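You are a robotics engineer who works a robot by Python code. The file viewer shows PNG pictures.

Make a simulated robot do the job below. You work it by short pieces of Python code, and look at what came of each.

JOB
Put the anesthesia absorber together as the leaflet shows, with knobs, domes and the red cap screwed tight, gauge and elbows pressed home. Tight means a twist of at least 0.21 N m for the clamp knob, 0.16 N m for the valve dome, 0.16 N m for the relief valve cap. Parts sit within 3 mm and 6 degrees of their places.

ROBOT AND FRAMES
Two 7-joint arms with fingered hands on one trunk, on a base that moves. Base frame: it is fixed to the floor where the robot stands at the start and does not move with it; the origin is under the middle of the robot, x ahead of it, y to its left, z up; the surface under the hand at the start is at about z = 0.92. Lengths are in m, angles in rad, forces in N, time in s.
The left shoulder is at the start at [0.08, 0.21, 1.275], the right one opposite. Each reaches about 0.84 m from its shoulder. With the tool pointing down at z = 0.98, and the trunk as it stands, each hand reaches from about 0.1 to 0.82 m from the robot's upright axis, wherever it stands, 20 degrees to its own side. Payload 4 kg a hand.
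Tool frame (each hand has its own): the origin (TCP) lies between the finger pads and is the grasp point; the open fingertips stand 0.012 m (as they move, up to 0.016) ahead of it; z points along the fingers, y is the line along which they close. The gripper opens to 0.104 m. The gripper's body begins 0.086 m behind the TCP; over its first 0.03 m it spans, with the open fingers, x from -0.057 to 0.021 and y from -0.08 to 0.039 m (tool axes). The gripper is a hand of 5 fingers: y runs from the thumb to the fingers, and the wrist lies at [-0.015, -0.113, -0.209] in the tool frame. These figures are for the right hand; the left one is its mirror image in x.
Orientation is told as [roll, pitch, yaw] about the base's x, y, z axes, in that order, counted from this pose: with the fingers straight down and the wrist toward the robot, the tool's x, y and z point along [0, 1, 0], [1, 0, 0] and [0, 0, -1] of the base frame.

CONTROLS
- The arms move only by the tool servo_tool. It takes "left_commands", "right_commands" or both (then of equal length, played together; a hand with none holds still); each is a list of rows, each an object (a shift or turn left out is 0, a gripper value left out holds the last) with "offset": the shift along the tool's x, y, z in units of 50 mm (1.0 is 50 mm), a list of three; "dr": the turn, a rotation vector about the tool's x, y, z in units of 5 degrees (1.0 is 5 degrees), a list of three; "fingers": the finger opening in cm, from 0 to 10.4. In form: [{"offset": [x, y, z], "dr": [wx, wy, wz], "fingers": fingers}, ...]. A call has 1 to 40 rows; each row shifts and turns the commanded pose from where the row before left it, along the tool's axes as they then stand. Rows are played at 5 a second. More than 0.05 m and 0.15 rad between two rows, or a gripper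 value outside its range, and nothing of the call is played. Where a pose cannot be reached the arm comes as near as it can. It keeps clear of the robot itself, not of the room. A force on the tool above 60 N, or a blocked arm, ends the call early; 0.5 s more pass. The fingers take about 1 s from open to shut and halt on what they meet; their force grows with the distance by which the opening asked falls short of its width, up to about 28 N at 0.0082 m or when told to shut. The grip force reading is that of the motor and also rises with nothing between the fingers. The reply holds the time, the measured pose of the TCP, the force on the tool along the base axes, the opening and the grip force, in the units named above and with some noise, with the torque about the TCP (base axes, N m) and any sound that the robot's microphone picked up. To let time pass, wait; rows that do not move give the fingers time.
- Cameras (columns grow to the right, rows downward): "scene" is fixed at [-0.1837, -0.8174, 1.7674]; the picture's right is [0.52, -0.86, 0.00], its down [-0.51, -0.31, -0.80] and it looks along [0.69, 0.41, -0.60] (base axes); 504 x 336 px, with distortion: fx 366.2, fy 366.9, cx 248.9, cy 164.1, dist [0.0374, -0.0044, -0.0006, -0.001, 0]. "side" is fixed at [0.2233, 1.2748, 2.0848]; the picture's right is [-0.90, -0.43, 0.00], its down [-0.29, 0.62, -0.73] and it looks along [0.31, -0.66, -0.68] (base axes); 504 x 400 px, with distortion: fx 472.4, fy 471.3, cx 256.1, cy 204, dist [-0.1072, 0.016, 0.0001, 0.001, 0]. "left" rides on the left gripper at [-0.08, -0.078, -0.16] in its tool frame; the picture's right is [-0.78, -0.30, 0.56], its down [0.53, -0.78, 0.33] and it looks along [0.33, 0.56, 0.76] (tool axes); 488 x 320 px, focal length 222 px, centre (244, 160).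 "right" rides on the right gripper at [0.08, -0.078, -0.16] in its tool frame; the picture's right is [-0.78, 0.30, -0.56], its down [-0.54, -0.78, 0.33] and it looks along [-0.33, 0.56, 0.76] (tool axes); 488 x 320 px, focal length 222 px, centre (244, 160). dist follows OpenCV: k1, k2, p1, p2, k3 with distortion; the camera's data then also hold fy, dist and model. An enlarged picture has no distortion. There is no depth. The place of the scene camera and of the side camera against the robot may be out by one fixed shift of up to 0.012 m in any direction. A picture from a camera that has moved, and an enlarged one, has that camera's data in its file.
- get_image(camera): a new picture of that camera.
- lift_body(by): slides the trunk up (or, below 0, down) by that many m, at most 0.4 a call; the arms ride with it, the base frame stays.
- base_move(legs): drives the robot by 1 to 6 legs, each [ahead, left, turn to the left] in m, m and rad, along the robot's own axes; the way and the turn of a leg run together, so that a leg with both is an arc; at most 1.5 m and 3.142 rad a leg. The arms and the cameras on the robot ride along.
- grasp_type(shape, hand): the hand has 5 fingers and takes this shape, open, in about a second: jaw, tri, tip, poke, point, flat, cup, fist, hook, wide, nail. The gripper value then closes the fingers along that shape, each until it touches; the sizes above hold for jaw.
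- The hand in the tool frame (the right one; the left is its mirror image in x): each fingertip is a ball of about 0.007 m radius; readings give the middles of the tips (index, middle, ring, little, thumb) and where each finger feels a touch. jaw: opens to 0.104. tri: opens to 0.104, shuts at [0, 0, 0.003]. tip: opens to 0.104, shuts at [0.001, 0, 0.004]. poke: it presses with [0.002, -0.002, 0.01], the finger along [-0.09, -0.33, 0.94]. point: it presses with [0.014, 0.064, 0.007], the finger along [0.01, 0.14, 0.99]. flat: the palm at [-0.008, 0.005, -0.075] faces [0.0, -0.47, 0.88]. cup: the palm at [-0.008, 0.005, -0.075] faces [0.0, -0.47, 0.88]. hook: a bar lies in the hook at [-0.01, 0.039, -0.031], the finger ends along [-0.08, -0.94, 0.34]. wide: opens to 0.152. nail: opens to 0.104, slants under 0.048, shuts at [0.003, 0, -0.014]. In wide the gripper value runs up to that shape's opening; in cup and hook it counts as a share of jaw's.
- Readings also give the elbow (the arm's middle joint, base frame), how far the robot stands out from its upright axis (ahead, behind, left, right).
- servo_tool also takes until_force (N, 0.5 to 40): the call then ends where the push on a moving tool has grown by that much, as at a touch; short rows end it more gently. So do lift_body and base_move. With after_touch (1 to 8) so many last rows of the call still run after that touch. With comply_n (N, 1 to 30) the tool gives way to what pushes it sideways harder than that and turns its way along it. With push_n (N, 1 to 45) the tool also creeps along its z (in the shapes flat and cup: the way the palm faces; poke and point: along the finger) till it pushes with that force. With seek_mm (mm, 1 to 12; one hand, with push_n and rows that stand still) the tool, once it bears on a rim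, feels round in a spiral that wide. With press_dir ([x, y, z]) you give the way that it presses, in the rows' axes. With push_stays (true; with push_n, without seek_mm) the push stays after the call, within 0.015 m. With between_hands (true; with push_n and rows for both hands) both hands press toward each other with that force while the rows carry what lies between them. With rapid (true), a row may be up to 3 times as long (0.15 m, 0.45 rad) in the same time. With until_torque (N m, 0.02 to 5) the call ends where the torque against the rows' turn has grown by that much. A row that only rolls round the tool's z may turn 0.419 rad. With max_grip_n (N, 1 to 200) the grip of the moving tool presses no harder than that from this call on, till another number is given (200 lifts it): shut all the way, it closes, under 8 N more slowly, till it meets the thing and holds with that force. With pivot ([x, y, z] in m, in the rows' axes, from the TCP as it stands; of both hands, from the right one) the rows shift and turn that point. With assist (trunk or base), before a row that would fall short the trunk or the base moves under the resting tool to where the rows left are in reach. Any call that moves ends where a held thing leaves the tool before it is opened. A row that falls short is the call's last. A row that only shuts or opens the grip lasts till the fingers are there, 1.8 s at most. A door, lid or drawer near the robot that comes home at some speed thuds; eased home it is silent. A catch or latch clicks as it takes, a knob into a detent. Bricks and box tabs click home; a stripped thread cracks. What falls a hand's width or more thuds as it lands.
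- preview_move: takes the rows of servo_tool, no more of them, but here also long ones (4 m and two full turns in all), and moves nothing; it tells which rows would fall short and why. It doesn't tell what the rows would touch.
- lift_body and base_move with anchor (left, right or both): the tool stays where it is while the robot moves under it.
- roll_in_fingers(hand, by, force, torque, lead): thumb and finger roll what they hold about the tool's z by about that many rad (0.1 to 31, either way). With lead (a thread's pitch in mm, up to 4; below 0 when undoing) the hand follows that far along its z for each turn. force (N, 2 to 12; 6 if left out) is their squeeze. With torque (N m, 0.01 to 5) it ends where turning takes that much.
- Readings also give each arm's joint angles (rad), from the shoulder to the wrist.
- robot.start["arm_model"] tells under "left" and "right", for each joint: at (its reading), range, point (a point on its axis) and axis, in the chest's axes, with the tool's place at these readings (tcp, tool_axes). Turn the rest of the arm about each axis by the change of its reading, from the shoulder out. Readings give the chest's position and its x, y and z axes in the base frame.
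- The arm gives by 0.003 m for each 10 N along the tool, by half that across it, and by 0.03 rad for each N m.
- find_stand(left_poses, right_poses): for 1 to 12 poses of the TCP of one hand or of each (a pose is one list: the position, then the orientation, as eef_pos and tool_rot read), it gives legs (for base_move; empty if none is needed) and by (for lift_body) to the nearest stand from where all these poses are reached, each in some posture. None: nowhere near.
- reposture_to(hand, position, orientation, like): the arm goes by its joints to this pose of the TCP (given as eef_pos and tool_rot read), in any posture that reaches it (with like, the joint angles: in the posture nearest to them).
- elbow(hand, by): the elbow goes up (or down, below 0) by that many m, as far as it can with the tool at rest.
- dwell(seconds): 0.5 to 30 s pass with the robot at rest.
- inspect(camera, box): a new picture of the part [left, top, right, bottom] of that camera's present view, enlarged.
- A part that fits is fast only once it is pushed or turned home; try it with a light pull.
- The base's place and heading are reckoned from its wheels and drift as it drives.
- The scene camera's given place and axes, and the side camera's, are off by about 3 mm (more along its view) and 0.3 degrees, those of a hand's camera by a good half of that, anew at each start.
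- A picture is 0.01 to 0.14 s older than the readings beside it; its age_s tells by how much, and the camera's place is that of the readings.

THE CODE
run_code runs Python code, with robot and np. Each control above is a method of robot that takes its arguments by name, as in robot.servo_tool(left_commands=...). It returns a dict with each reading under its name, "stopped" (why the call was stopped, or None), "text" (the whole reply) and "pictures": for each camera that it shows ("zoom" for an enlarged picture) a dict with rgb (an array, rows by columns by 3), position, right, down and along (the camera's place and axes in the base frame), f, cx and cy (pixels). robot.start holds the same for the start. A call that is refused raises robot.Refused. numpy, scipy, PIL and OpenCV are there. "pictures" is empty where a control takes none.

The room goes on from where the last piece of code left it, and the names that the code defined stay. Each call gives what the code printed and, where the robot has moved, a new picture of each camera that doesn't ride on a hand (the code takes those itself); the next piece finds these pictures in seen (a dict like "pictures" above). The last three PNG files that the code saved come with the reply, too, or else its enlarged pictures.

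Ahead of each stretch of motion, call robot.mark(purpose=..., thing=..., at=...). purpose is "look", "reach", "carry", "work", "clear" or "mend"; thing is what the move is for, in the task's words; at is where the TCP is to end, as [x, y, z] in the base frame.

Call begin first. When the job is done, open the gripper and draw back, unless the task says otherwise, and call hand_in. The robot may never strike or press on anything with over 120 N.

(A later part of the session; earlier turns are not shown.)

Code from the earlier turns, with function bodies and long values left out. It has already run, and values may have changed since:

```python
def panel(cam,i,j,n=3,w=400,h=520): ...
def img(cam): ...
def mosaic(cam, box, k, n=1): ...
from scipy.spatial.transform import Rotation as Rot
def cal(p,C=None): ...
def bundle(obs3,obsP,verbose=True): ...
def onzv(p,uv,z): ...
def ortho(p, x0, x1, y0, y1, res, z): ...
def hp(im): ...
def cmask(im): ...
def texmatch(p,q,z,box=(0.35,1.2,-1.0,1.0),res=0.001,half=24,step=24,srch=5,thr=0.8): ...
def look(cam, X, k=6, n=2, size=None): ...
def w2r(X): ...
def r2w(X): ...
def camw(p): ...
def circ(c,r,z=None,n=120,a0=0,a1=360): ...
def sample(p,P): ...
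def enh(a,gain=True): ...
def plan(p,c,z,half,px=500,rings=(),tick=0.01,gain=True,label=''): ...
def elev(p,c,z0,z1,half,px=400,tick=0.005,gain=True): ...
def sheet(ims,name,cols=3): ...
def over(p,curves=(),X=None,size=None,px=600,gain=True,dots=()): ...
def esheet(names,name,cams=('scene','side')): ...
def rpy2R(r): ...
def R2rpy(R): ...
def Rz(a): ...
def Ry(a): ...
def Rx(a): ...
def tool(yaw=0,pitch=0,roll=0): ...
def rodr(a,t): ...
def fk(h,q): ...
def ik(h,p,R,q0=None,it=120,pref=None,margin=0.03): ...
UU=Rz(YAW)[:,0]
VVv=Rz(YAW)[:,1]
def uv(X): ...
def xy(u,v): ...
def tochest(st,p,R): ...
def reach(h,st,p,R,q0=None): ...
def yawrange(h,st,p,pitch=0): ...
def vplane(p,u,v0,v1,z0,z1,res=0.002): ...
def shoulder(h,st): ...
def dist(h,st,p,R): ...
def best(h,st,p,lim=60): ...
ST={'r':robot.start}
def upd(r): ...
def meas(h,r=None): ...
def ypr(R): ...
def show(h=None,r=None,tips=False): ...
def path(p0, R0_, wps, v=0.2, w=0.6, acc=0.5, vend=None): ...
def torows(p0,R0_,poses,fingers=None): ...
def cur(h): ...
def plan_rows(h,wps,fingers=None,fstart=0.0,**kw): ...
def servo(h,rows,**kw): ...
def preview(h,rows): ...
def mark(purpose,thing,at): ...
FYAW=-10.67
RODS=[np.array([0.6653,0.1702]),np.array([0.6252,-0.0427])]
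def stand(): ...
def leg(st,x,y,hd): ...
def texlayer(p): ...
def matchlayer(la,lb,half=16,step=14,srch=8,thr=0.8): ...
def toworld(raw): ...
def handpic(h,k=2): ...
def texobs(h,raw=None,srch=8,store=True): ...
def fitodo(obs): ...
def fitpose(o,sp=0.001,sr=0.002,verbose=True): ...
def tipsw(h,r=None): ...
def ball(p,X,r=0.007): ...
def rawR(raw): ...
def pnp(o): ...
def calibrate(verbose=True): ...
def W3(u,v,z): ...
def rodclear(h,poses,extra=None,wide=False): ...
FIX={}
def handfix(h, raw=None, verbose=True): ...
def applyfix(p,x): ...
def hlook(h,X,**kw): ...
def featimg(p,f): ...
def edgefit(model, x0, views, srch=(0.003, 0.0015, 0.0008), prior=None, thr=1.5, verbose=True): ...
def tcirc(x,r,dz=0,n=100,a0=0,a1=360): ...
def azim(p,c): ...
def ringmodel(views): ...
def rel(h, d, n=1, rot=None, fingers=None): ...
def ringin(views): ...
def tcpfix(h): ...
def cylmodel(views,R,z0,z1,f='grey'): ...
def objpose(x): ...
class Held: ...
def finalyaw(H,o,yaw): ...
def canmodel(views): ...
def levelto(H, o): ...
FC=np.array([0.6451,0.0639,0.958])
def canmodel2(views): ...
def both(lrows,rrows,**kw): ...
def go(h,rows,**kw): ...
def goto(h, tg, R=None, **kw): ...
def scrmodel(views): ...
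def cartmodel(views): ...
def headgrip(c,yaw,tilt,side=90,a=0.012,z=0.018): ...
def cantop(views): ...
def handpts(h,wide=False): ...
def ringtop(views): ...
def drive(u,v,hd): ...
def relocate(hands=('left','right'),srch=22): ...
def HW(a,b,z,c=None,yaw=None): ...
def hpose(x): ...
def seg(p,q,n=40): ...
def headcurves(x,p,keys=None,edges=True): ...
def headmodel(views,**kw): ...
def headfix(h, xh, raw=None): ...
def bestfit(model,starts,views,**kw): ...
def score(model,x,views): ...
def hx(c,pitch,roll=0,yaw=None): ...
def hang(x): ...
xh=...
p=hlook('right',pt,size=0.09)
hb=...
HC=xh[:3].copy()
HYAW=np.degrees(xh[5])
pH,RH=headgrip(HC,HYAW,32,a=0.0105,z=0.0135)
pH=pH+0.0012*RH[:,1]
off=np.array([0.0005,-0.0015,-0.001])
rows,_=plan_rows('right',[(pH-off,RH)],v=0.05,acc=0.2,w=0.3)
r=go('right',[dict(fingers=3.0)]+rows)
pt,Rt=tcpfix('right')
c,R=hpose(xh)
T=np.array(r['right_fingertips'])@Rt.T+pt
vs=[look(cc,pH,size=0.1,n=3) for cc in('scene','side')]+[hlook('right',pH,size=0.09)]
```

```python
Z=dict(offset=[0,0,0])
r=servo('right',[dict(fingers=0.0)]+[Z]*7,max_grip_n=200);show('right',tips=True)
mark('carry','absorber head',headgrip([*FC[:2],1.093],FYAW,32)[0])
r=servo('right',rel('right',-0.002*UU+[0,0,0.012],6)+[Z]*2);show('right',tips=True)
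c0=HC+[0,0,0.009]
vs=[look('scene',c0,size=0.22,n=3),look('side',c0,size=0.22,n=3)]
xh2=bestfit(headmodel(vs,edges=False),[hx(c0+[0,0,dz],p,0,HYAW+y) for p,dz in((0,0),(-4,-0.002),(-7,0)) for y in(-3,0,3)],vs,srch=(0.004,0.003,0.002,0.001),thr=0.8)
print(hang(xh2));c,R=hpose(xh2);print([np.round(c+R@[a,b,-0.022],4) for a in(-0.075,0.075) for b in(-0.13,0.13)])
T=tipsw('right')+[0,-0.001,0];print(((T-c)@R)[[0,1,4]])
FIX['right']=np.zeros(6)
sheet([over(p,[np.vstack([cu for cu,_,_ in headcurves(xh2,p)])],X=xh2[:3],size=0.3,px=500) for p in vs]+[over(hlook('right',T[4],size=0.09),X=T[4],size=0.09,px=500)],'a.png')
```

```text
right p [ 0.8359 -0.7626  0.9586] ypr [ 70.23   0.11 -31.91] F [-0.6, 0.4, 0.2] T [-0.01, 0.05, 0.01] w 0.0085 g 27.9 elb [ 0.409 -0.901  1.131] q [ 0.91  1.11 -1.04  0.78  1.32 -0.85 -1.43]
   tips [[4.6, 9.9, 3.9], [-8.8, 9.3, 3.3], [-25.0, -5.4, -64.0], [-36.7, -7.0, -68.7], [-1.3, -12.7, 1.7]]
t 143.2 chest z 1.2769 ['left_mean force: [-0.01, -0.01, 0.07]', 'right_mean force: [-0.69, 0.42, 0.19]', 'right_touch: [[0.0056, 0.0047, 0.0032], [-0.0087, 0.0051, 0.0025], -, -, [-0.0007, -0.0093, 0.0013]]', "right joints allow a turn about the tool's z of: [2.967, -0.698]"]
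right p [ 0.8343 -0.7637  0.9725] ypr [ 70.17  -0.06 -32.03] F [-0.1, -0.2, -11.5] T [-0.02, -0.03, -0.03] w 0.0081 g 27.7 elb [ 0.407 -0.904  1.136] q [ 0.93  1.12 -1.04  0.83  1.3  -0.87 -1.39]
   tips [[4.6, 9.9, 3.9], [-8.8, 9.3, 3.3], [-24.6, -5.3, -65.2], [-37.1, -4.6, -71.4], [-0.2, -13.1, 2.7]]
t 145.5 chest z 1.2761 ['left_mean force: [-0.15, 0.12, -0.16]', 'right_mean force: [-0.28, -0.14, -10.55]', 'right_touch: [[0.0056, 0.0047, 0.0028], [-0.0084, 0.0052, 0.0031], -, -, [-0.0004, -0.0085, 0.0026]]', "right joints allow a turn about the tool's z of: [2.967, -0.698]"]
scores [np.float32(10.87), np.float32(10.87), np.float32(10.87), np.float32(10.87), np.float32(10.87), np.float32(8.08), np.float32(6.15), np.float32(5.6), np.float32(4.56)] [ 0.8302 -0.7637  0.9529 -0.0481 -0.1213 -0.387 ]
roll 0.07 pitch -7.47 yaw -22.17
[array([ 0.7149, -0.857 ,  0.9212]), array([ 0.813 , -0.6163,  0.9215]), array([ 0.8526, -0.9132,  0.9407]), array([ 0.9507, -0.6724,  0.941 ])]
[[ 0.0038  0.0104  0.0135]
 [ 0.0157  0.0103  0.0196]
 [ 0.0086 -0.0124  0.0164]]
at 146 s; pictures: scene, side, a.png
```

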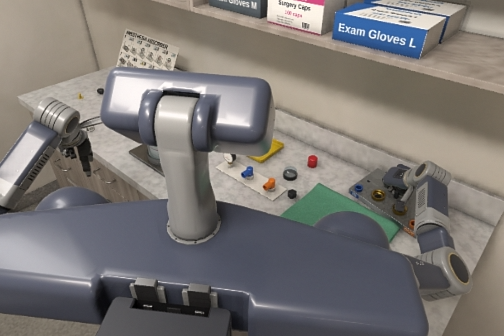

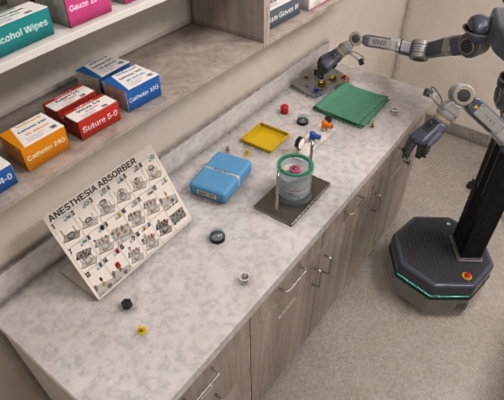

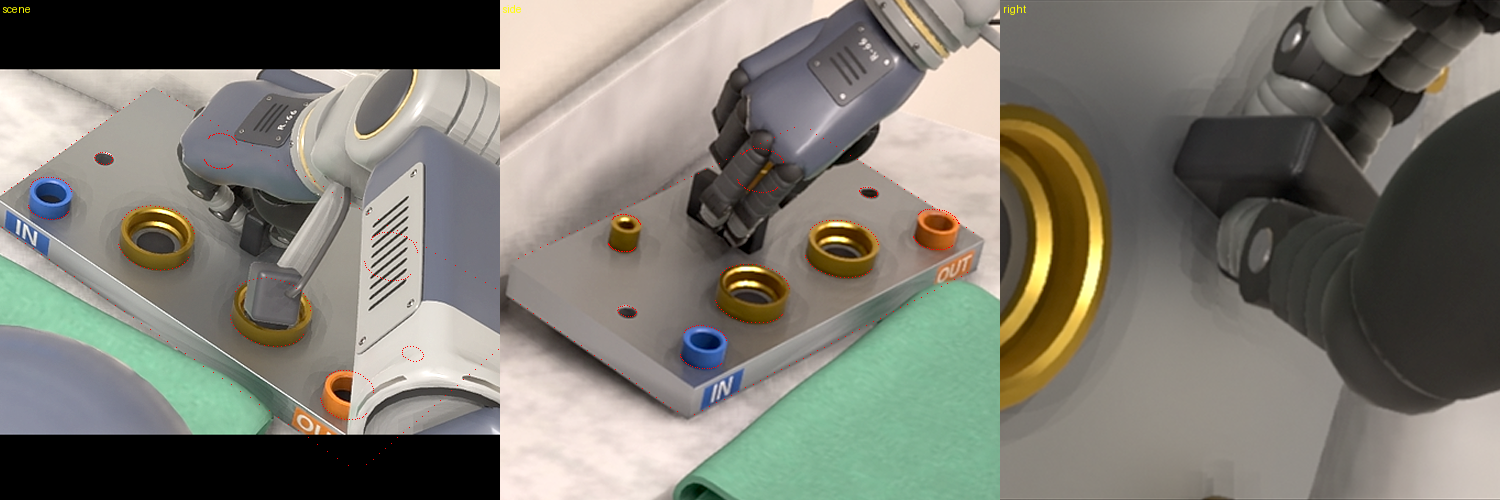

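```python
p0,R_=meas('right')
rows,_=plan_rows('right',[(p0+[0,0,0.012],Rz(3)@R_),(p0-0.004*UU+[0,0,0.036],Rz(9)@R_)],v=0.035,acc=0.1,w=0.15)
r=go('right',rows+[Z]*2);show('right',tips=True)
c0=xh2[:3]-0.004*UU+[0,0,0.035]
vs=[look('scene',c0,size=0.22,n=3),look('side',c0,size=0.22,n=3)]
xh2=bestfit(headmodel(vs,edges=False),[hx(c0+dx*UU,p,0,-13+y) for p,dx in((-8,0),(-12,0.002),(-16,0.004)) for y in(-3,0,3)],vs,srch=(0.004,0.003,0.002,0.001),thr=0.8)
print(hang(xh2));c,R=hpose(xh2);print([np.round(c+R@[a,b,-0.022],4) for a in(-0.075,0.075) for b in(-0.13,0.13)])
T=tipsw('right')+[0,-0.001,0];print(((T-c)@R)[[0,1,4]])
sheet([over(p,[np.vstack([cu for cu,_,_ in headcurves(xh2,p)])],X=xh2[:3],size=0.3,px=500) for p in vs]+[over(hlook('right',T[4],size=0.09),X=T[4],size=0.09,px=500)],'a.png')
```

```text
right p [ 0.831  -0.7623  1.0072] ypr [ 78.71  -0.11 -31.68] F [0.6, 0.7, -10.7] T [0.03, -0.1, 0.05] w 0.0065 g 28.2 elb [ 0.417 -0.91   1.154] q [ 0.93  1.19 -1.    0.79  1.44 -1.02 -1.57]
   tips [[9.1, 8.5, 4.5], [-8.8, 9.3, 3.3], [-24.6, -5.3, -65.2], [-37.1, -4.6, -71.4], [-1.3, -14.2, 2.8]]
t 147.6 chest z 1.2759 ['left_mean force: [-0.17, -0.33, -0.32]', 'right_mean force: [0.07, 0.17, -11.06]', 'right_touch: [[0.0092, 0.0053, 0.0037], [-0.0085, 0.0051, 0.003], -, -, [-0.0009, -0.0096, 0.0032]]', "right joints allow a turn about the tool's z of: [3.491, -0.698]"]
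scores [np.float32(11.27), np.float32(11.27), np.float32(10.88), np.float32(5.5), np.float32(5.39), np.float32(4.84), np.float32(4.6), np.float32(4.14), np.float32(3.23)] [ 0.8271 -0.7655  0.9875 -0.066  -0.1646 -0.1551]
roll -2.28 pitch -9.90 yaw -8.88
[array([ 0.7372, -0.8841,  0.9581]), array([ 0.7782, -0.6276,  0.9478]), array([ 0.8833, -0.9064,  0.9839]), array([ 0.9243, -0.6499,  0.9736])]
[[ 0.0004  0.0111  0.0117]
 [ 0.0166  0.0109  0.0194]
 [ 0.0084 -0.0122  0.0163]]
at 148 s; pictures: scene, side, a.png
```

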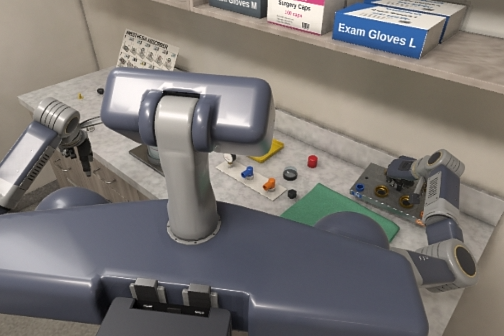

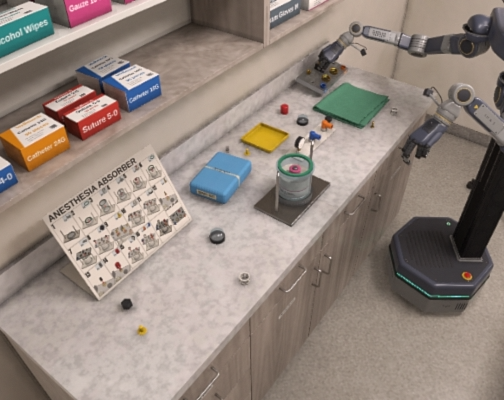

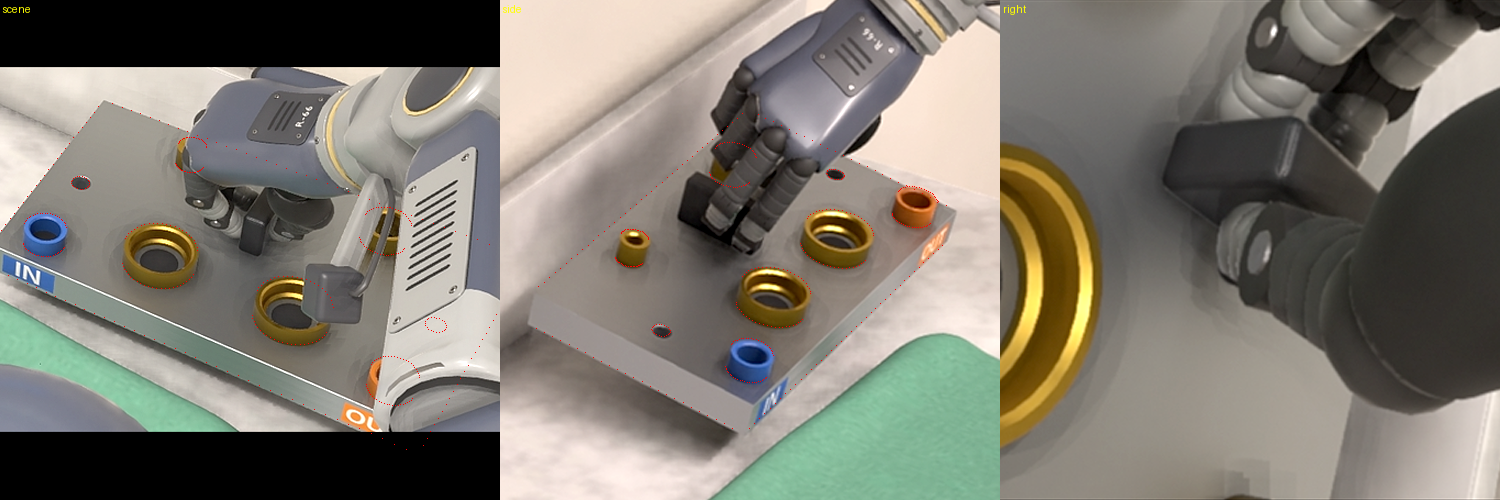

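```python
r=upd(robot.dwell(seconds=3));show('right',tips=True)
vs=[look('scene',c0,size=0.22,n=3),look('side',c0,size=0.22,n=3)]
xh3=bestfit(headmodel(vs,edges=False),[xh2,xh2+[0,0,0,0,0,0.04],xh2-[0,0,0,0,0,0.04]],vs,srch=(0.004,0.003,0.002,0.001),thr=0.8)
print(hang(xh3));c,R=hpose(xh3)
T=tipsw('right')+[0,-0.001,0];print(((T-c)@R)[[0,1,4]])
hb=[seg([a0,b0,z0],[a1,b1,z1],60)@R.T+c for(a0,b0,z0,a1,b1,z1) in[(-0.002,s*0.006,z,0.049,s*0.006,z) for s in(-1,1) for z in(0,0.03)]+[(a,s*0.006,0,a,s*0.006,0.03) for s in(-1,1) for a in(-0.002,0.049)]]
sheet([over(p,[np.vstack(hb)]+[ball(p,t) for t in T[[0,1,4]]],X=T[4],size=0.08,px=500) for p in[look('scene',T[4],n=4),look('side',T[4],n=4),hlook('right',T[4],size=0.08)]],'a.png')
```

```text
right p [ 0.831  -0.7622  1.007 ] ypr [ 78.71  -0.11 -31.68] F [-0.8, -0.1, -10.4] T [-0.01, -0.08, -0.03] w 0.0061 g 28.4 elb [ 0.417 -0.91   1.154] q [ 0.93  1.19 -1.    0.79  1.44 -1.02 -1.57]
   tips [[9.1, 8.5, 4.5], [-8.5, 7.8, 3.6], [-24.6, -5.3, -65.2], [-37.1, -4.6, -71.4], [-0.2, -14.0, 2.5]]
t 150.6 chest z 1.2759 ['left_mean force: [-0.01, 0.1, -0.03]', 'right_mean force: [0.12, 0.1, -10.98]', 'right_touch: [[0.0094, 0.0051, 0.0042], [-0.0077, 0.0052, 0.0028], -, -, [-0.0005, -0.0088, 0.0034]]']
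scores [np.float32(11.37), np.float32(11.37), np.float32(4.21)] [ 0.8276 -0.7649  0.9862 -0.0678 -0.2062 -0.215 ]
roll -1.27 pitch -12.37 yaw -12.32
[[ 0.0002  0.0105  0.0127]
 [ 0.0165  0.0099  0.0194]
 [ 0.0086 -0.012   0.0171]]
at 151 s; pictures: scene, side, a.png
```

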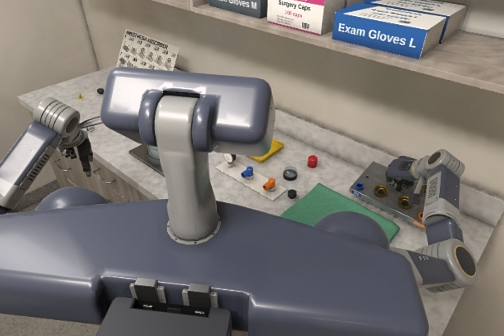

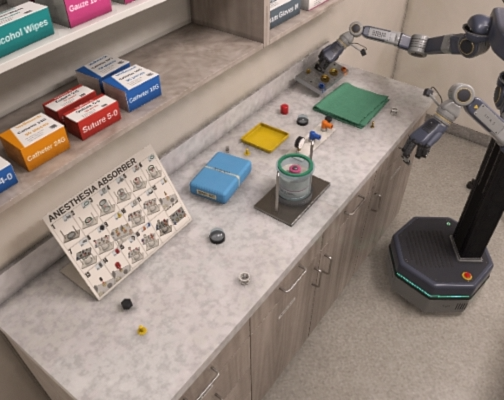

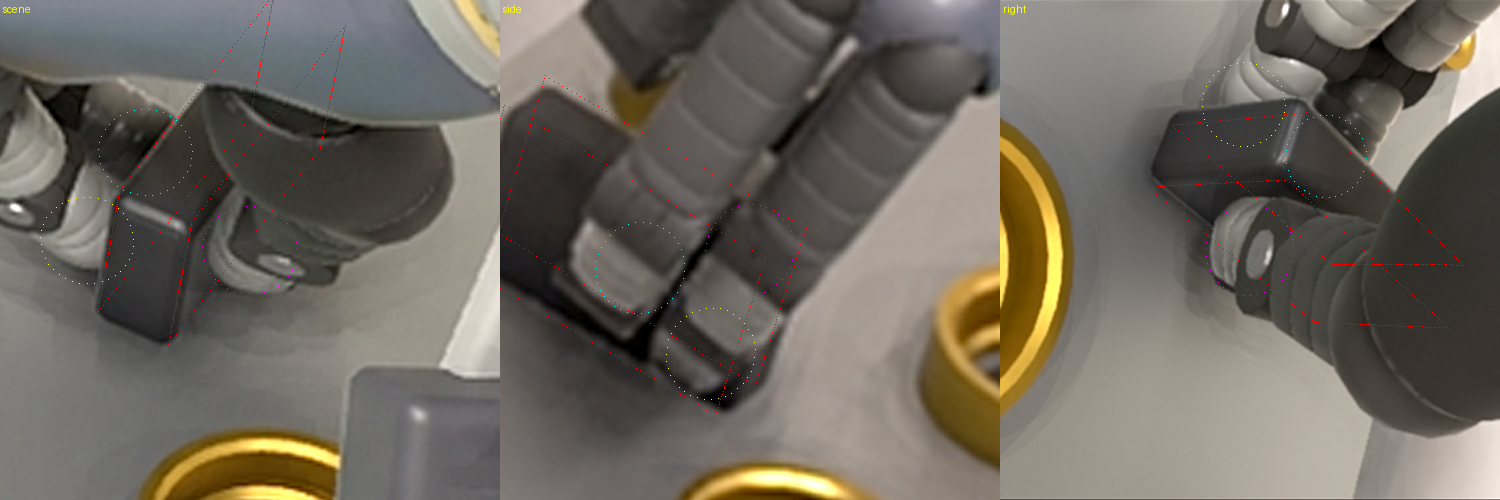

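```python
c,R=hpose(xh3);H=Held('right',xh3,R=R)
corners=H.pts([[a,b,z] for a in(-0.075,0.075) for b in(-0.13,0.13) for z in(0,-0.022)])
st=stand();Rb=Rz(st[2]);p0,R_=meas('right')
dy=st[2]-np.degrees(xh3[5])
pe=Rb@[0.505,-0.37,1.095]+[st[0],st[1],0]
rows,poses=plan_rows('right',[(p0-0.03*UU+[0,0,0.035],Rz(2)@R_),(p0-0.11*UU+[0,0,0.075],Rz(dy*0.5)@R_),(pe,Rz(dy)@R_)],v=0.1,acc=0.12,w=0.25)
X=np.array([corners@R.T+p for p,R in poses]);print(len(rows),dy,'max u',(X@UU).max(1).round(3),'min z',X[...,2].min(1).round(3))
assert (X@UU).max()<1.055
r=go('right',rows);show('right',tips=True)
T=tipsw('right')
sheet([over(hlook('right',T[4],size=0.08),X=T[4],size=0.08,px=400),over(look('side',T[4],size=0.3),X=T[4],size=0.32,px=400)],'a.png')
```

```text
20 35.96047784464271 max u [1.04  1.035 1.026 1.015 1.003 0.994 0.987 0.98  0.974 0.967 0.958 0.95  0.941 0.932 0.924 0.918 0.912 0.909 0.906 0.905] min z [0.948 0.954 0.964 0.977 0.989 0.999 1.006 1.012 1.016 1.02  1.023 1.026 1.029 1.031 1.032 1.033 1.034 1.034 1.034 1.034]
right p [ 0.6337 -0.7375  1.0936] ypr [114.8   -0.06 -31.8 ] F [-0.2, 0.0, -11.3] T [0.01, -0.04, 0.0] w 0.0069 g 28.3 elb [ 0.342 -0.977  1.138] q [ 1.3   1.13 -0.99  1.45  1.71 -1.57 -1.73]
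   tips [[7.8, 10.0, 4.2], [-8.5, 7.8, 3.6], [-24.6, -5.3, -65.2], [-37.1, -4.6, -71.4], [1.1, -13.9, 3.4]]
t 155.1 chest z 1.2757 ['right_touch: [[0.009, 0.0055, 0.0033], [-0.0079, 0.0032, 0.0017], -, -, [0.0003, -0.0091, 0.003]]', "right joints allow a turn about the tool's z of: [3.142, -1.92]"]
at 155 s; pictures: scene, side, a.png
```

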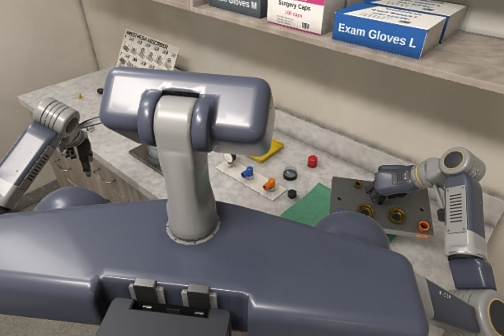

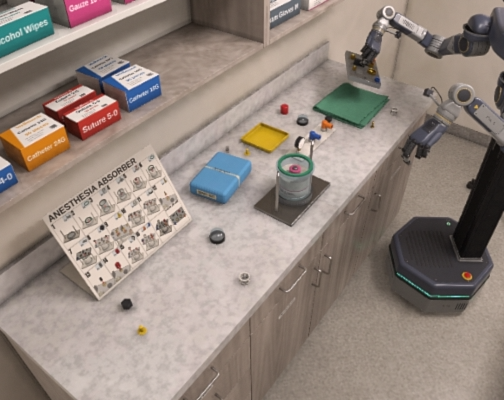

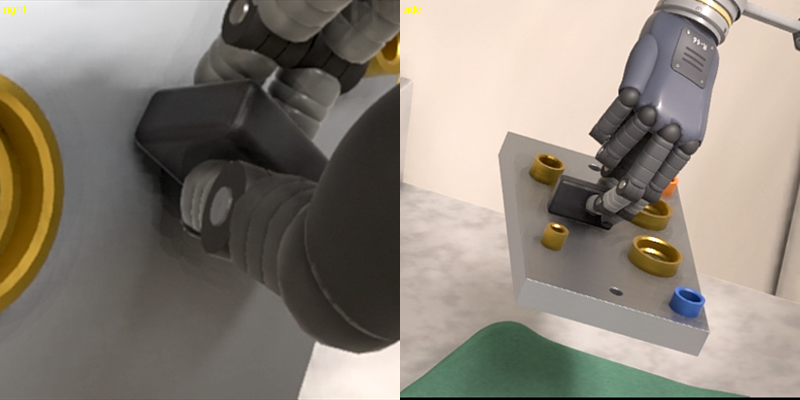

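```python
def headheld(cams=('scene','side'),hand=True,pitches=(0,-3,-6),yaws=(-4,0,4)):
    global H
    p,Rt=meas('right');c=p+Rt@H.o;R=Rt@H.R
    vs=[look(k,c,size=0.24,n=3) for k in cams]
    if hand: vs.append(toworld(handpic('right',3)))
    starts=[]
    g=p+0.004*Rt[:,2]
    for dp in pitches:
        for dyw in yaws:
            Rn=Rz(dyw)@R@Ry(dp);cn=g+Rn@R.T@(c-g)
            yaw=np.arctan2(Rn[1,0],Rn[0,0]);rv=Rot.from_matrix(Rn@Rz(-np.degrees(yaw))).as_rotvec()
            starts.append(np.r_[cn,rv[:2],yaw+rv[2]])
    x=bestfit(headmodel(vs,edges=False),starts,vs,srch=(0.005,0.003,0.002,0.001),thr=0.8)
    c,R=hpose(x);H=Held('right',x,R=R)
    print(hang(x),'tips',np.round(((tipsw('right')-c)@R)[[0,1,4]]*1000,1).tolist())
    return x,vs
xh3,vs=headheld()
sheet([over(p,[np.vstack([cu for cu,_,_ in headcurves(xh3,p)])],X=xh3[:3],size=0.3,px=400) for p in vs],'a.png')
```

```text
scores [np.float32(10.28), np.float32(9.33), np.float32(9.33), np.float32(9.33), np.float32(9.33), np.float32(9.33), np.float32(5.14), np.float32(4.85), np.float32(3.55)] [ 0.6311 -0.7388  1.0738  0.092  -0.2225  0.3529]
roll 0.54 pitch -13.78 yaw 20.22 tips [[0.6, 10.0, 12.2], [16.1, 9.0, 17.8], [8.6, -13.3, 14.8]]
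at 155 s; pictures: a.png
```

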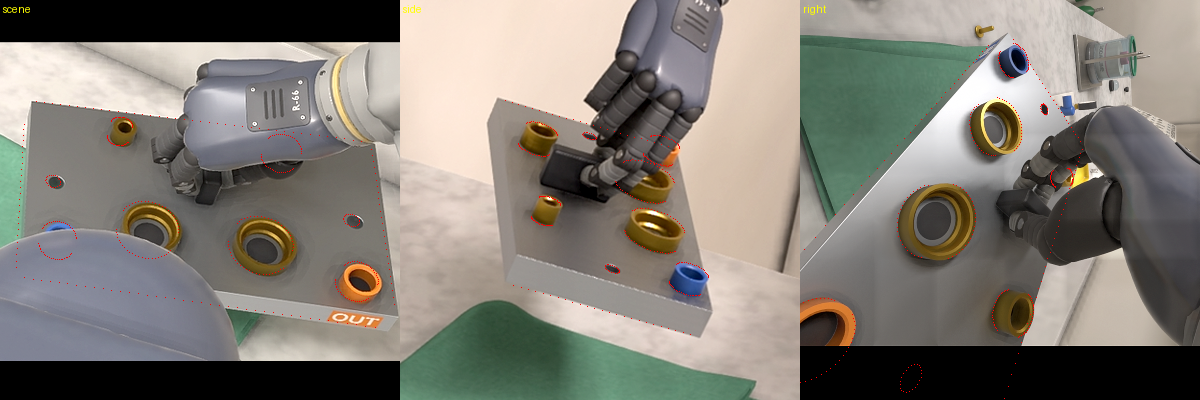

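```python
def sweep(u,v,hd,extra=()):
    st=stand();L=leg(st,*xy(u,v),FYAW+hd);r=ST['r']
    for k,P0_ in [(k,r2w(r[k])) for k in('left_eef_pos','right_eef_pos','left_elbow','right_elbow')]+[('base',np.r_[st[:2],0])]+list(extra):
        pb=Rz(-st[2])@(P0_-[st[0],st[1],0]);out=[]
        for t in np.linspace(1e-3,1,6):
            th=L[2]*t+1e-9;Vm=np.array([[np.sin(th),-(1-np.cos(th))],[1-np.cos(th),np.sin(th)]])/th
            b=np.r_[st[:2],0]+Rz(st[2])@np.r_[Vm@np.array(L[:2])*t,0];P=b+Rz(st[2]+np.degrees(th))@pb;out.append(np.round(uv(P),2).tolist())
        print(k,round(P[2],2),out)
sweep(0.168,0.25,0)
r=drive(0.168,0.25,0);show(tips=True)
raws=relocate(('left',))
xh3,vs=headheld()
sheet([over(p,[np.vstack([cu for cu,_,_ in headcurves(xh3,p)])],X=xh3[:3],size=0.3,px=400) for p in vs],'a.png')
```

```text
left_eef_pos 1.16 [[0.27, 0.03], [0.31, 0.17], [0.36, 0.31], [0.43, 0.44], [0.52, 0.57], [0.62, 0.68]]
right_eef_pos 1.09 [[0.77, -0.6], [0.72, -0.51], [0.69, -0.41], [0.68, -0.31], [0.67, -0.21], [0.68, -0.11]]
left_elbow 1.21 [[-0.05, -0.1], [-0.02, 0.08], [0.02, 0.26], [0.09, 0.44], [0.18, 0.6], [0.28, 0.75]]
right_elbow 1.14 [[0.53, -0.89], [0.45, -0.77], [0.39, -0.64], [0.35, -0.5], [0.32, -0.36], [0.31, -0.22]]
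base 0.0 [[0.14, -0.58], [0.11, -0.42], [0.09, -0.25], [0.1, -0.08], [0.12, 0.09], [0.17, 0.25]]
left p [0.7331 0.5759 1.1588] ypr [20.44  0.29  0.06] F [-0.1, -0.6, -0.5] T [0.0, -0.03, -0.02] w 0.0491 g 0.0 elb [0.42  0.711 1.214] q [ 1.4   1.39 -1.05  1.87  1.03 -1.69  0.77]
   tips [[-8.7, 32.1, 4.1], [8.8, 32.8, 3.8], [24.9, -7.5, -55.2], [35.9, -8.4, -62.1], [0.3, -33.1, 2.6]]
right p [ 0.6489 -0.2146  1.095 ] ypr [ 81.4   -0.06 -31.74] F [-0.6, 0.6, -11.0] T [0.02, -0.04, -0.02] w 0.0067 g 27.7 elb [ 0.272 -0.254  1.138] q [ 1.29  1.13 -0.99  1.45  1.71 -1.57 -1.73]
   tips [[9.8, 9.7, 4.2], [-10.7, 8.6, 2.9], [-24.6, -5.3, -65.2], [-37.1, -4.6, -71.4], [-1.1, -13.9, 2.5]]
t 160.1 chest z 1.2755 ['right_touch: [[0.0098, 0.005, 0.0047], [-0.0106, 0.0053, 0.0035], -, -, [-0.0015, -0.0095, 0.0031]]']
left n 400 map-minus-seen mm [  2.63 -17.1 ] mad [0.82 0.93] at [0.79 0.55]
odo [-5.1875 -9.8846] -0.28699894026779055 med res mm 0.35344887242794165
left n 485 map-minus-seen mm [ 0.02 -0.07] mad [0.3  0.32] at [0.79 0.54]
left [ 0.8 -0.5  2.5  0.8  0.1  0.9] right [ 2.6 -0.2 -0.7 -1.   1.6  1.8] odo [ -5.2 -10.9  -4.4]
stand [0.171  0.2599] 0.3912738465205994
scores [np.float32(8.75), np.float32(8.3), np.float32(8.3), np.float32(8.3), np.float32(8.3), np.float32(8.3), np.float32(4.28), np.float32(4.12), np.float32(3.3)] [ 0.6409 -0.2334  1.0743 -0.07   -0.2549 -0.202 ]
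roll -1.00 pitch -15.11 yaw -11.58 tips [[-1.5, 12.0, 13.1], [17.8, 11.4, 20.2], [9.3, -11.4, 17.2]]
at 160 s; pictures: scene, side, a.png
```

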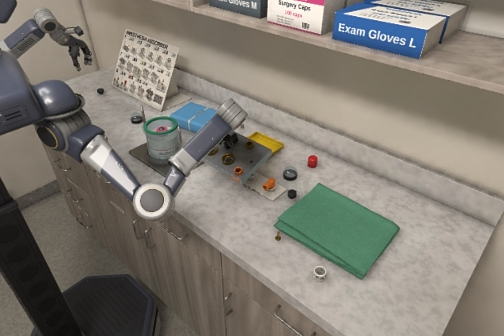

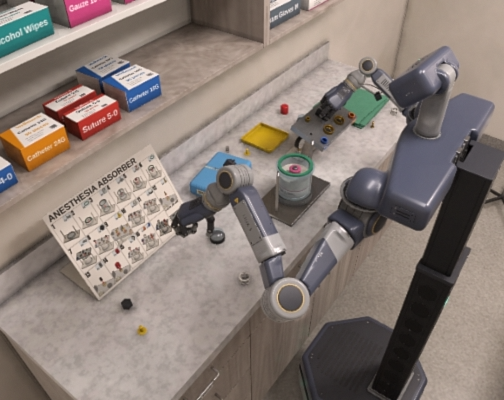

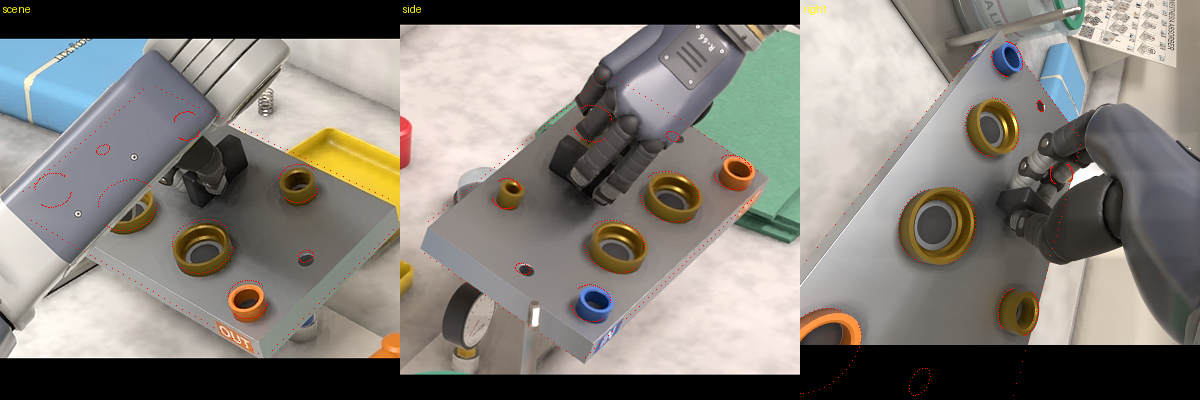

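```python
xh3,vs=headheld(hand=False,pitches=(0,),yaws=(-2,0,2))
RB0=(RODS[0]+RODS[1])/2
def headto(x,B,yaw=FYAW,dpitch=0,droll=None):
    # tool pose that brings the holes' lower mouths to B, at this yaw, without roll
    c,R=hpose(x);p,Rt=meas('right');B0=c+R@[0,0,-0.022]
    b=R[:,1];y0=np.degrees(np.arctan2(b[1],b[0]))-90;ro=np.degrees(np.arcsin(b[2]))
    D=Rz(yaw)@Ry(dpitch)@Rx(-ro if droll is None else droll)@Rz(-y0)
    return np.asarray(B)+D@(p-B0),D@Rt
c,R=hpose(xh3);B0=c+R@[0,0,-0.022];u0,v0=uv(B0);print(u0,v0,B0[2])
wp=[headto(xh3,W3(u0-0.02,v0+0.005,1.10)),headto(xh3,W3(0.628,-0.075,1.129)),headto(xh3,W3(0.62,0.15,1.13)),headto(xh3,np.r_[RB0,1.116])]
rows,poses=plan_rows('right',wp,v=0.11,acc=0.12,w=0.25)
bot=H.pts([[a,b,-0.022] for a in np.linspace(-0.075,0.075,31) for b in np.linspace(-0.13,0.13,53)])
print(len(rows),rodclear('right',poses[:-3],bot),rodclear('right',poses,bot))
r=go('right',rows+[Z]*3);show('right',tips=True)
xh3,vs=headheld(hand=False,pitches=(0,-2),yaws=(-3,0,3))
def holeerr(x):
    c,R=hpose(x)
    for s,rod in zip((1,-1),RODS):
        P=c+R@[0,s*0.1082,-0.022];print('  mouth - rod tip (u,v,z) mm',np.round(np.r_[uv(P[:2]-rod),P[2]-1.1085]*1000,1))
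holeerr(xh3)
pr=toworld(handpic('right',3))
sheet([over(p,[np.vstack([cu for cu,_,_ in headcurves(xh3,p)])]+[seg(np.r_[rd,1.0],np.r_[rd,1.1085],60) for rd in RODS],X=xh3[:3],size=0.3,px=600) for p in vs+[pr]],'a.png')
```

```text
scores [np.float32(10.94), np.float32(10.94), np.float32(10.94)] [ 0.6388 -0.2347  1.0732 -0.0711 -0.2561 -0.2046]
roll -1.01 pitch -15.19 yaw -11.72 tips [[0.5, 13.6, 13.7], [19.8, 13.1, 20.8], [11.4, -9.7, 17.7]]
0.6781423920715623 -0.1054512548311268 1.0519463241787075
23 0.0083 0.0027
right p [0.6427 0.0658 1.156 ] ypr [ 82.02  -1.15 -31.8 ] F [-0.2, 0.7, -10.4] T [0.01, 0.0, 0.01] w 0.0062 g 28.1 elb [ 0.386 -0.255  1.19 ] q [ 0.86  1.31 -1.11  2.05  1.45 -1.25 -0.7 ]
   tips [[7.7, 9.1, 3.8], [-7.3, 9.4, 3.3], [-24.6, -5.3, -65.2], [-37.1, -4.6, -71.4], [-1.1, -13.9, 2.5]]
t 166.2 chest z 1.2773 ['left_mean force: [0.11, -0.15, -0.33]', 'right_mean force: [0.05, 0.09, -10.95]', 'right_touch: [[0.0077, 0.0048, 0.0028], [-0.0084, 0.0043, 0.003], -, -, [0.0, -0.009, 0.003]]', "right joints allow a turn about the tool's z of: [4.712, -2.967]"]
scores [np.float32(10.52), np.float32(10.52), np.float32(10.52), np.float32(10.52), np.float32(10.5), np.float32(4.24)] [ 0.6397  0.0638  1.1328 -0.0712 -0.313  -0.1463]
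roll -1.42 pitch -18.34 yaw -8.38 tips [[3.3, 11.3, 16.2], [17.7, 11.3, 20.2], [11.4, -11.9, 18.4]]
  mouth - rod tip (u,v,z) mm [-2.4 -1.5  0.8]
  mouth - rod tip (u,v,z) mm [ 5.4 -1.   6. ]
at 166 s; pictures: scene, side, a.png
```

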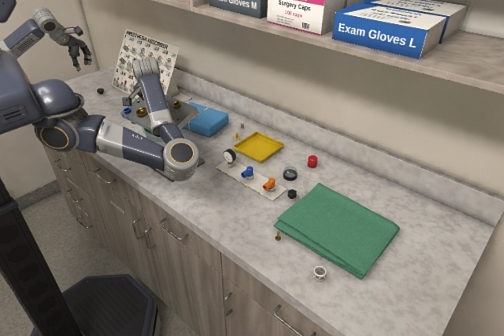

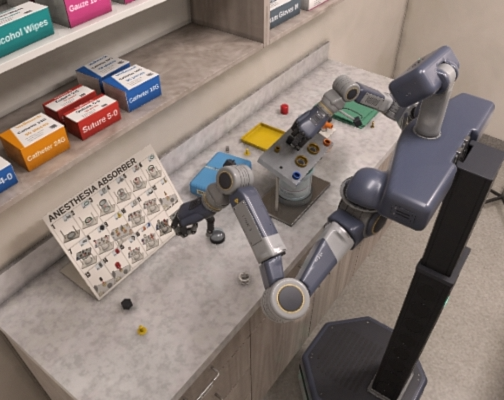

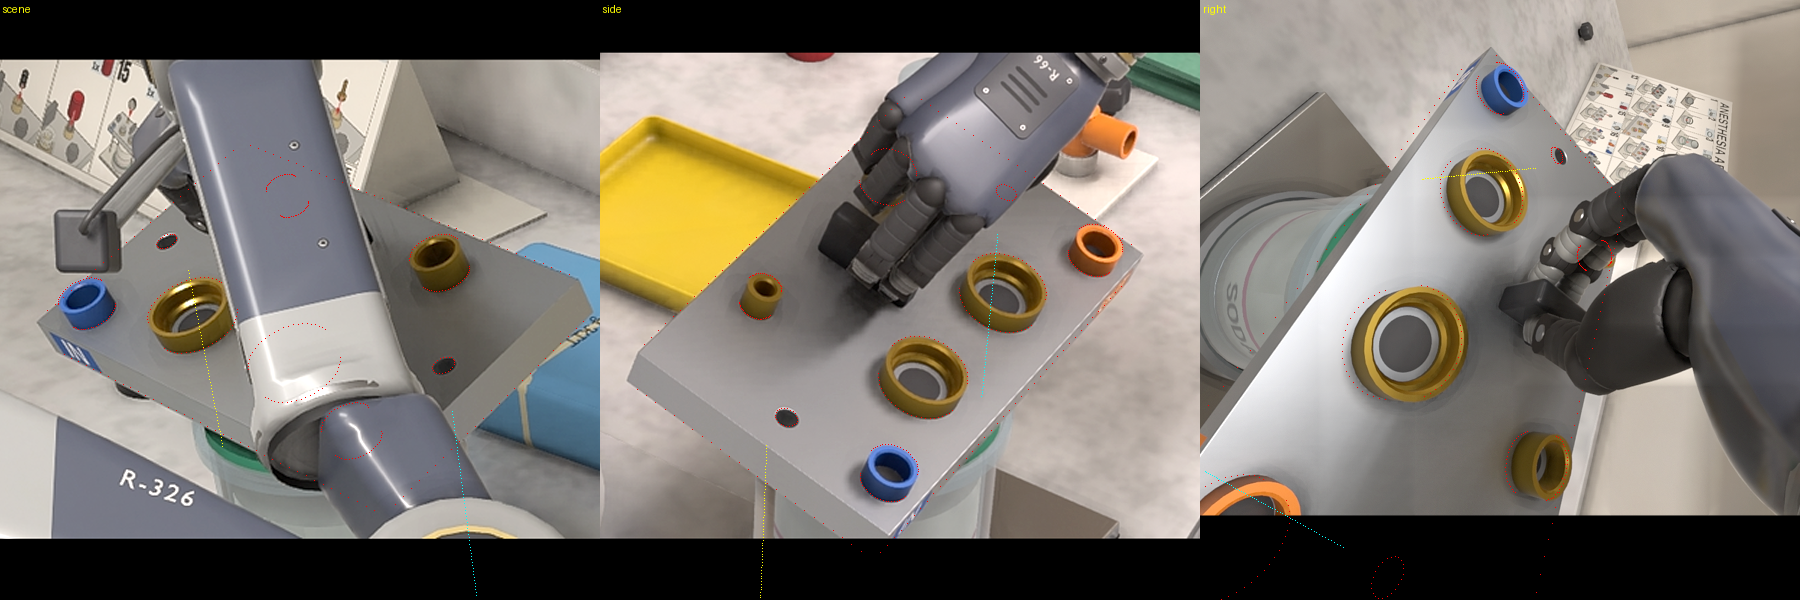

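```python
rows,poses=plan_rows('right',[headto(xh3,np.r_[RB0,1.1125])],v=0.02,acc=0.05,w=0.05)
print(len(rows))
r=servo('right',rows+[Z]*2);show('right',tips=True)
xh3,vs=headheld(hand=False,pitches=(0,),yaws=(-2,0,2));holeerr(xh3)
sheet([over(p,[np.vstack([cu for cu,_,_ in headcurves(xh3,p)])]+[seg(np.r_[rd,1.0],np.r_[rd,1.1085],60) for rd in RODS],X=xh3[:3],size=0.3,px=450) for p in vs],'a.png')
```

```text
7
right p [0.6413 0.0682 1.1579] ypr [ 79.9   -2.23 -31.8 ] F [-0.3, 0.4, -11.0] T [0.08, 0.01, 0.01] w 0.0062 g 27.9 elb [ 0.386 -0.258  1.19 ] q [ 0.87  1.3  -1.11  2.07  1.42 -1.25 -0.64]
   tips [[7.7, 9.1, 3.8], [-7.3, 9.4, 3.3], [-24.6, -5.3, -65.2], [-37.1, -4.6, -71.4], [-1.1, -13.9, 2.5]]
t 168.1 chest z 1.2773 ['left_mean force: [0.0, -0.25, 0.11]', 'right_mean force: [-0.21, 0.17, -10.92]', 'right_touch: [[0.008, 0.0047, 0.0027], [-0.0081, 0.0048, 0.0027], -, -, [0.0001, -0.0091, 0.0024]]', "right joints allow a turn about the tool's z of: [1.745, -2.967]"]
scores [np.float32(10.31), np.float32(10.31), np.float32(10.31)] [ 0.6382  0.0657  1.1343 -0.0624 -0.3118 -0.191 ]
roll -0.12 pitch -18.22 yaw -10.94 tips [[3.2, 12.3, 16.5], [17.7, 12.4, 20.5], [11.5, -10.8, 18.8]]
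  mouth - rod tip (u,v,z) mm [0.1 0.5 4.7]
  mouth - rod tip (u,v,z) mm [-1.   0.7  5.2]
at 168 s; pictures: scene, side, a.png
```

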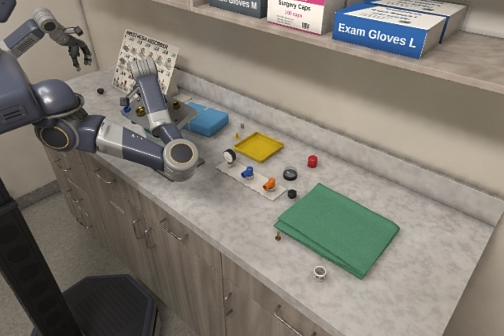

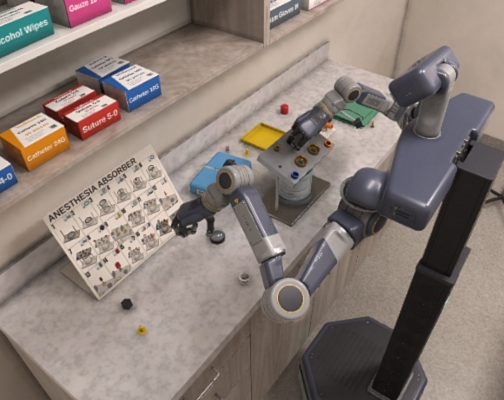

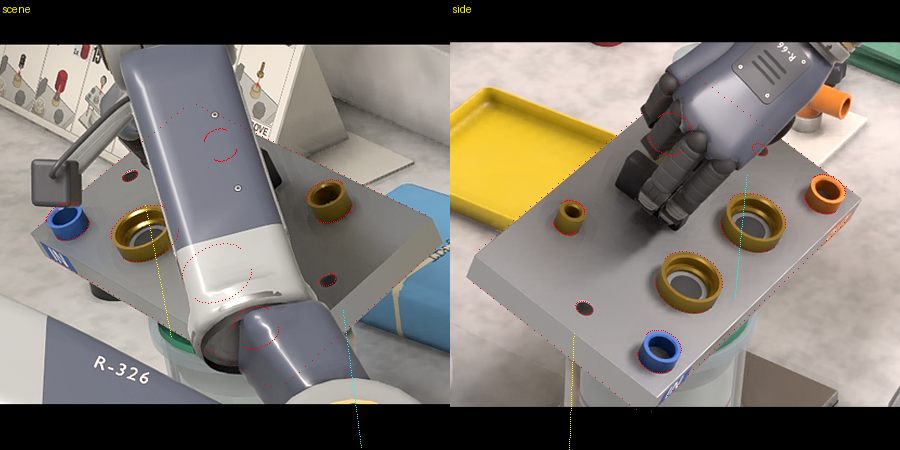

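```python
r=servo('right',rel('right',0.0003*UU-0.0005*VVv+[0,0,-0.0105],5),until_force=6);show('right',tips=True)
xh3,vs=headheld(hand=False,pitches=(0,3),yaws=(0,));holeerr(xh3)
sheet([over(p,[np.vstack([cu for cu,_,_ in headcurves(xh3,p)])]+[seg(np.r_[rd,1.0],np.r_[rd,1.1085],60) for rd in RODS],X=xh3[:3],size=0.3,px=400) for p in vs],'a.png')
```

```text
right p [0.6421 0.0671 1.148 ] ypr [ 79.79  -2.18 -31.68] F [0.7, -0.6, -10.7] T [0.04, -0.01, 0.02] w 0.0062 g 28.0 elb [ 0.38  -0.254  1.181] q [ 0.88  1.27 -1.14  2.08  1.39 -1.23 -0.65]
   tips [[7.7, 9.1, 3.8], [-7.3, 9.4, 3.3], [-24.6, -5.3, -65.2], [-37.1, -4.6, -71.4], [-1.1, -13.9, 2.5]]
t 169.4 chest z 1.2773 ['right_touch: [[0.0078, 0.0051, 0.0026], [-0.0086, 0.0054, 0.0033], -, -, [-0.0008, -0.0097, 0.0026]]', "right joints allow a turn about the tool's z of: [4.887, -3.142]"]
scores [np.float32(10.16), np.float32(10.16)] [ 0.6388  0.0644  1.1234 -0.0675 -0.3163 -0.1899]
roll -0.38 pitch -18.53 yaw -10.88 tips [[3.8, 12.5, 17.5], [18.3, 12.6, 21.4], [12.0, -10.6, 19.7]]
  mouth - rod tip (u,v,z) mm [ 1.1 -0.9 -6.7]
  mouth - rod tip (u,v,z) mm [ 0.  -0.6 -5.3]
at 169 s; pictures: scene, side, a.png
```

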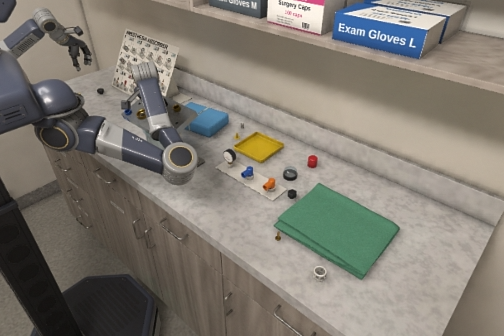

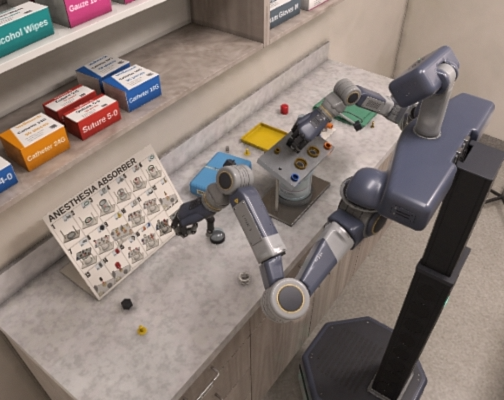

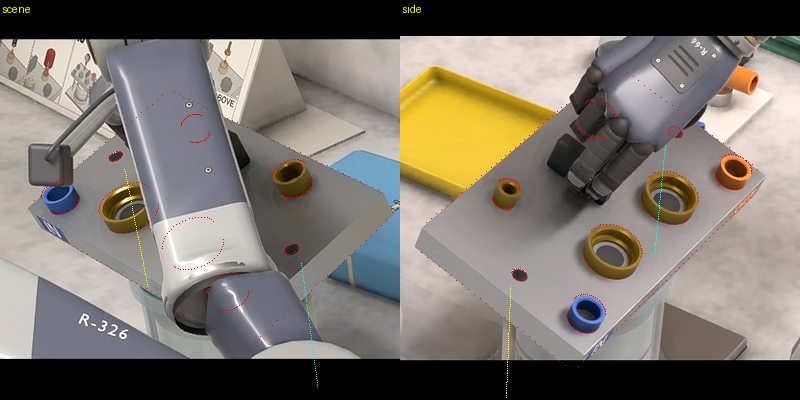

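```python
p0,R_=meas('right')
wp=[headto(xh3,np.r_[RB0,1.1005],dpitch=7),headto(xh3,np.r_[RB0,1.0975],dpitch=13),headto(xh3,np.r_[RB0,1.093],dpitch=18.5)]
rows,poses=plan_rows('right',wp,v=0.025,acc=0.1,w=0.2);print(len(rows))
r=go('right',rows,until_force=16);show('right',tips=True)
xh3,vs=headheld(hand=False,pitches=(0,-3,-7),yaws=(0,));holeerr(xh3)
sheet([over(p,[np.vstack([cu for cu,_,_ in headcurves(xh3,p)])]+[seg(np.r_[rd,1.0],np.r_[rd,1.1085],60) for rd in RODS],X=xh3[:3],size=0.3,px=450) for p in vs],'a.png')
```

```text
10
right p [0.6549 0.0644 1.1371] ypr [ 79.56  -3.04 -13.24] F [-0.3, -0.9, -10.1] T [0.02, -0.06, 0.01] w 0.0063 g 28.3 elb [ 0.415 -0.242  1.197] q [ 0.76  1.33 -1.12  1.78  1.66 -1.36 -0.69]
   tips [[7.7, 9.1, 3.8], [-10.0, 9.5, 3.3], [-24.6, -5.3, -65.2], [-37.1, -4.6, -71.4], [-1.3, -13.5, 2.5]]
t 171.9 chest z 1.277 ['right_touch: [[0.008, 0.0058, 0.0033], [-0.0099, 0.0049, 0.0028], -, -, [-0.0006, -0.0089, 0.0034]]', "right joints allow a turn about the tool's z of: [3.142, -2.618]"]
scores [np.float32(11.36), np.float32(11.36), np.float32(11.36)] [ 0.6465  0.0637  1.1147 -0.0082 -0.0392 -0.1861]
roll -0.04 pitch -2.29 yaw -10.67 tips [[2.2, 11.5, 17.4], [19.5, 11.7, 21.3], [10.8, -11.2, 19.2]]
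  mouth - rod tip (u,v,z) mm [  2.1   0.1 -15.9]
  mouth - rod tip (u,v,z) mm [  2.1   0.3 -15.7]
at 172 s; pictures: scene, side, a.png
```

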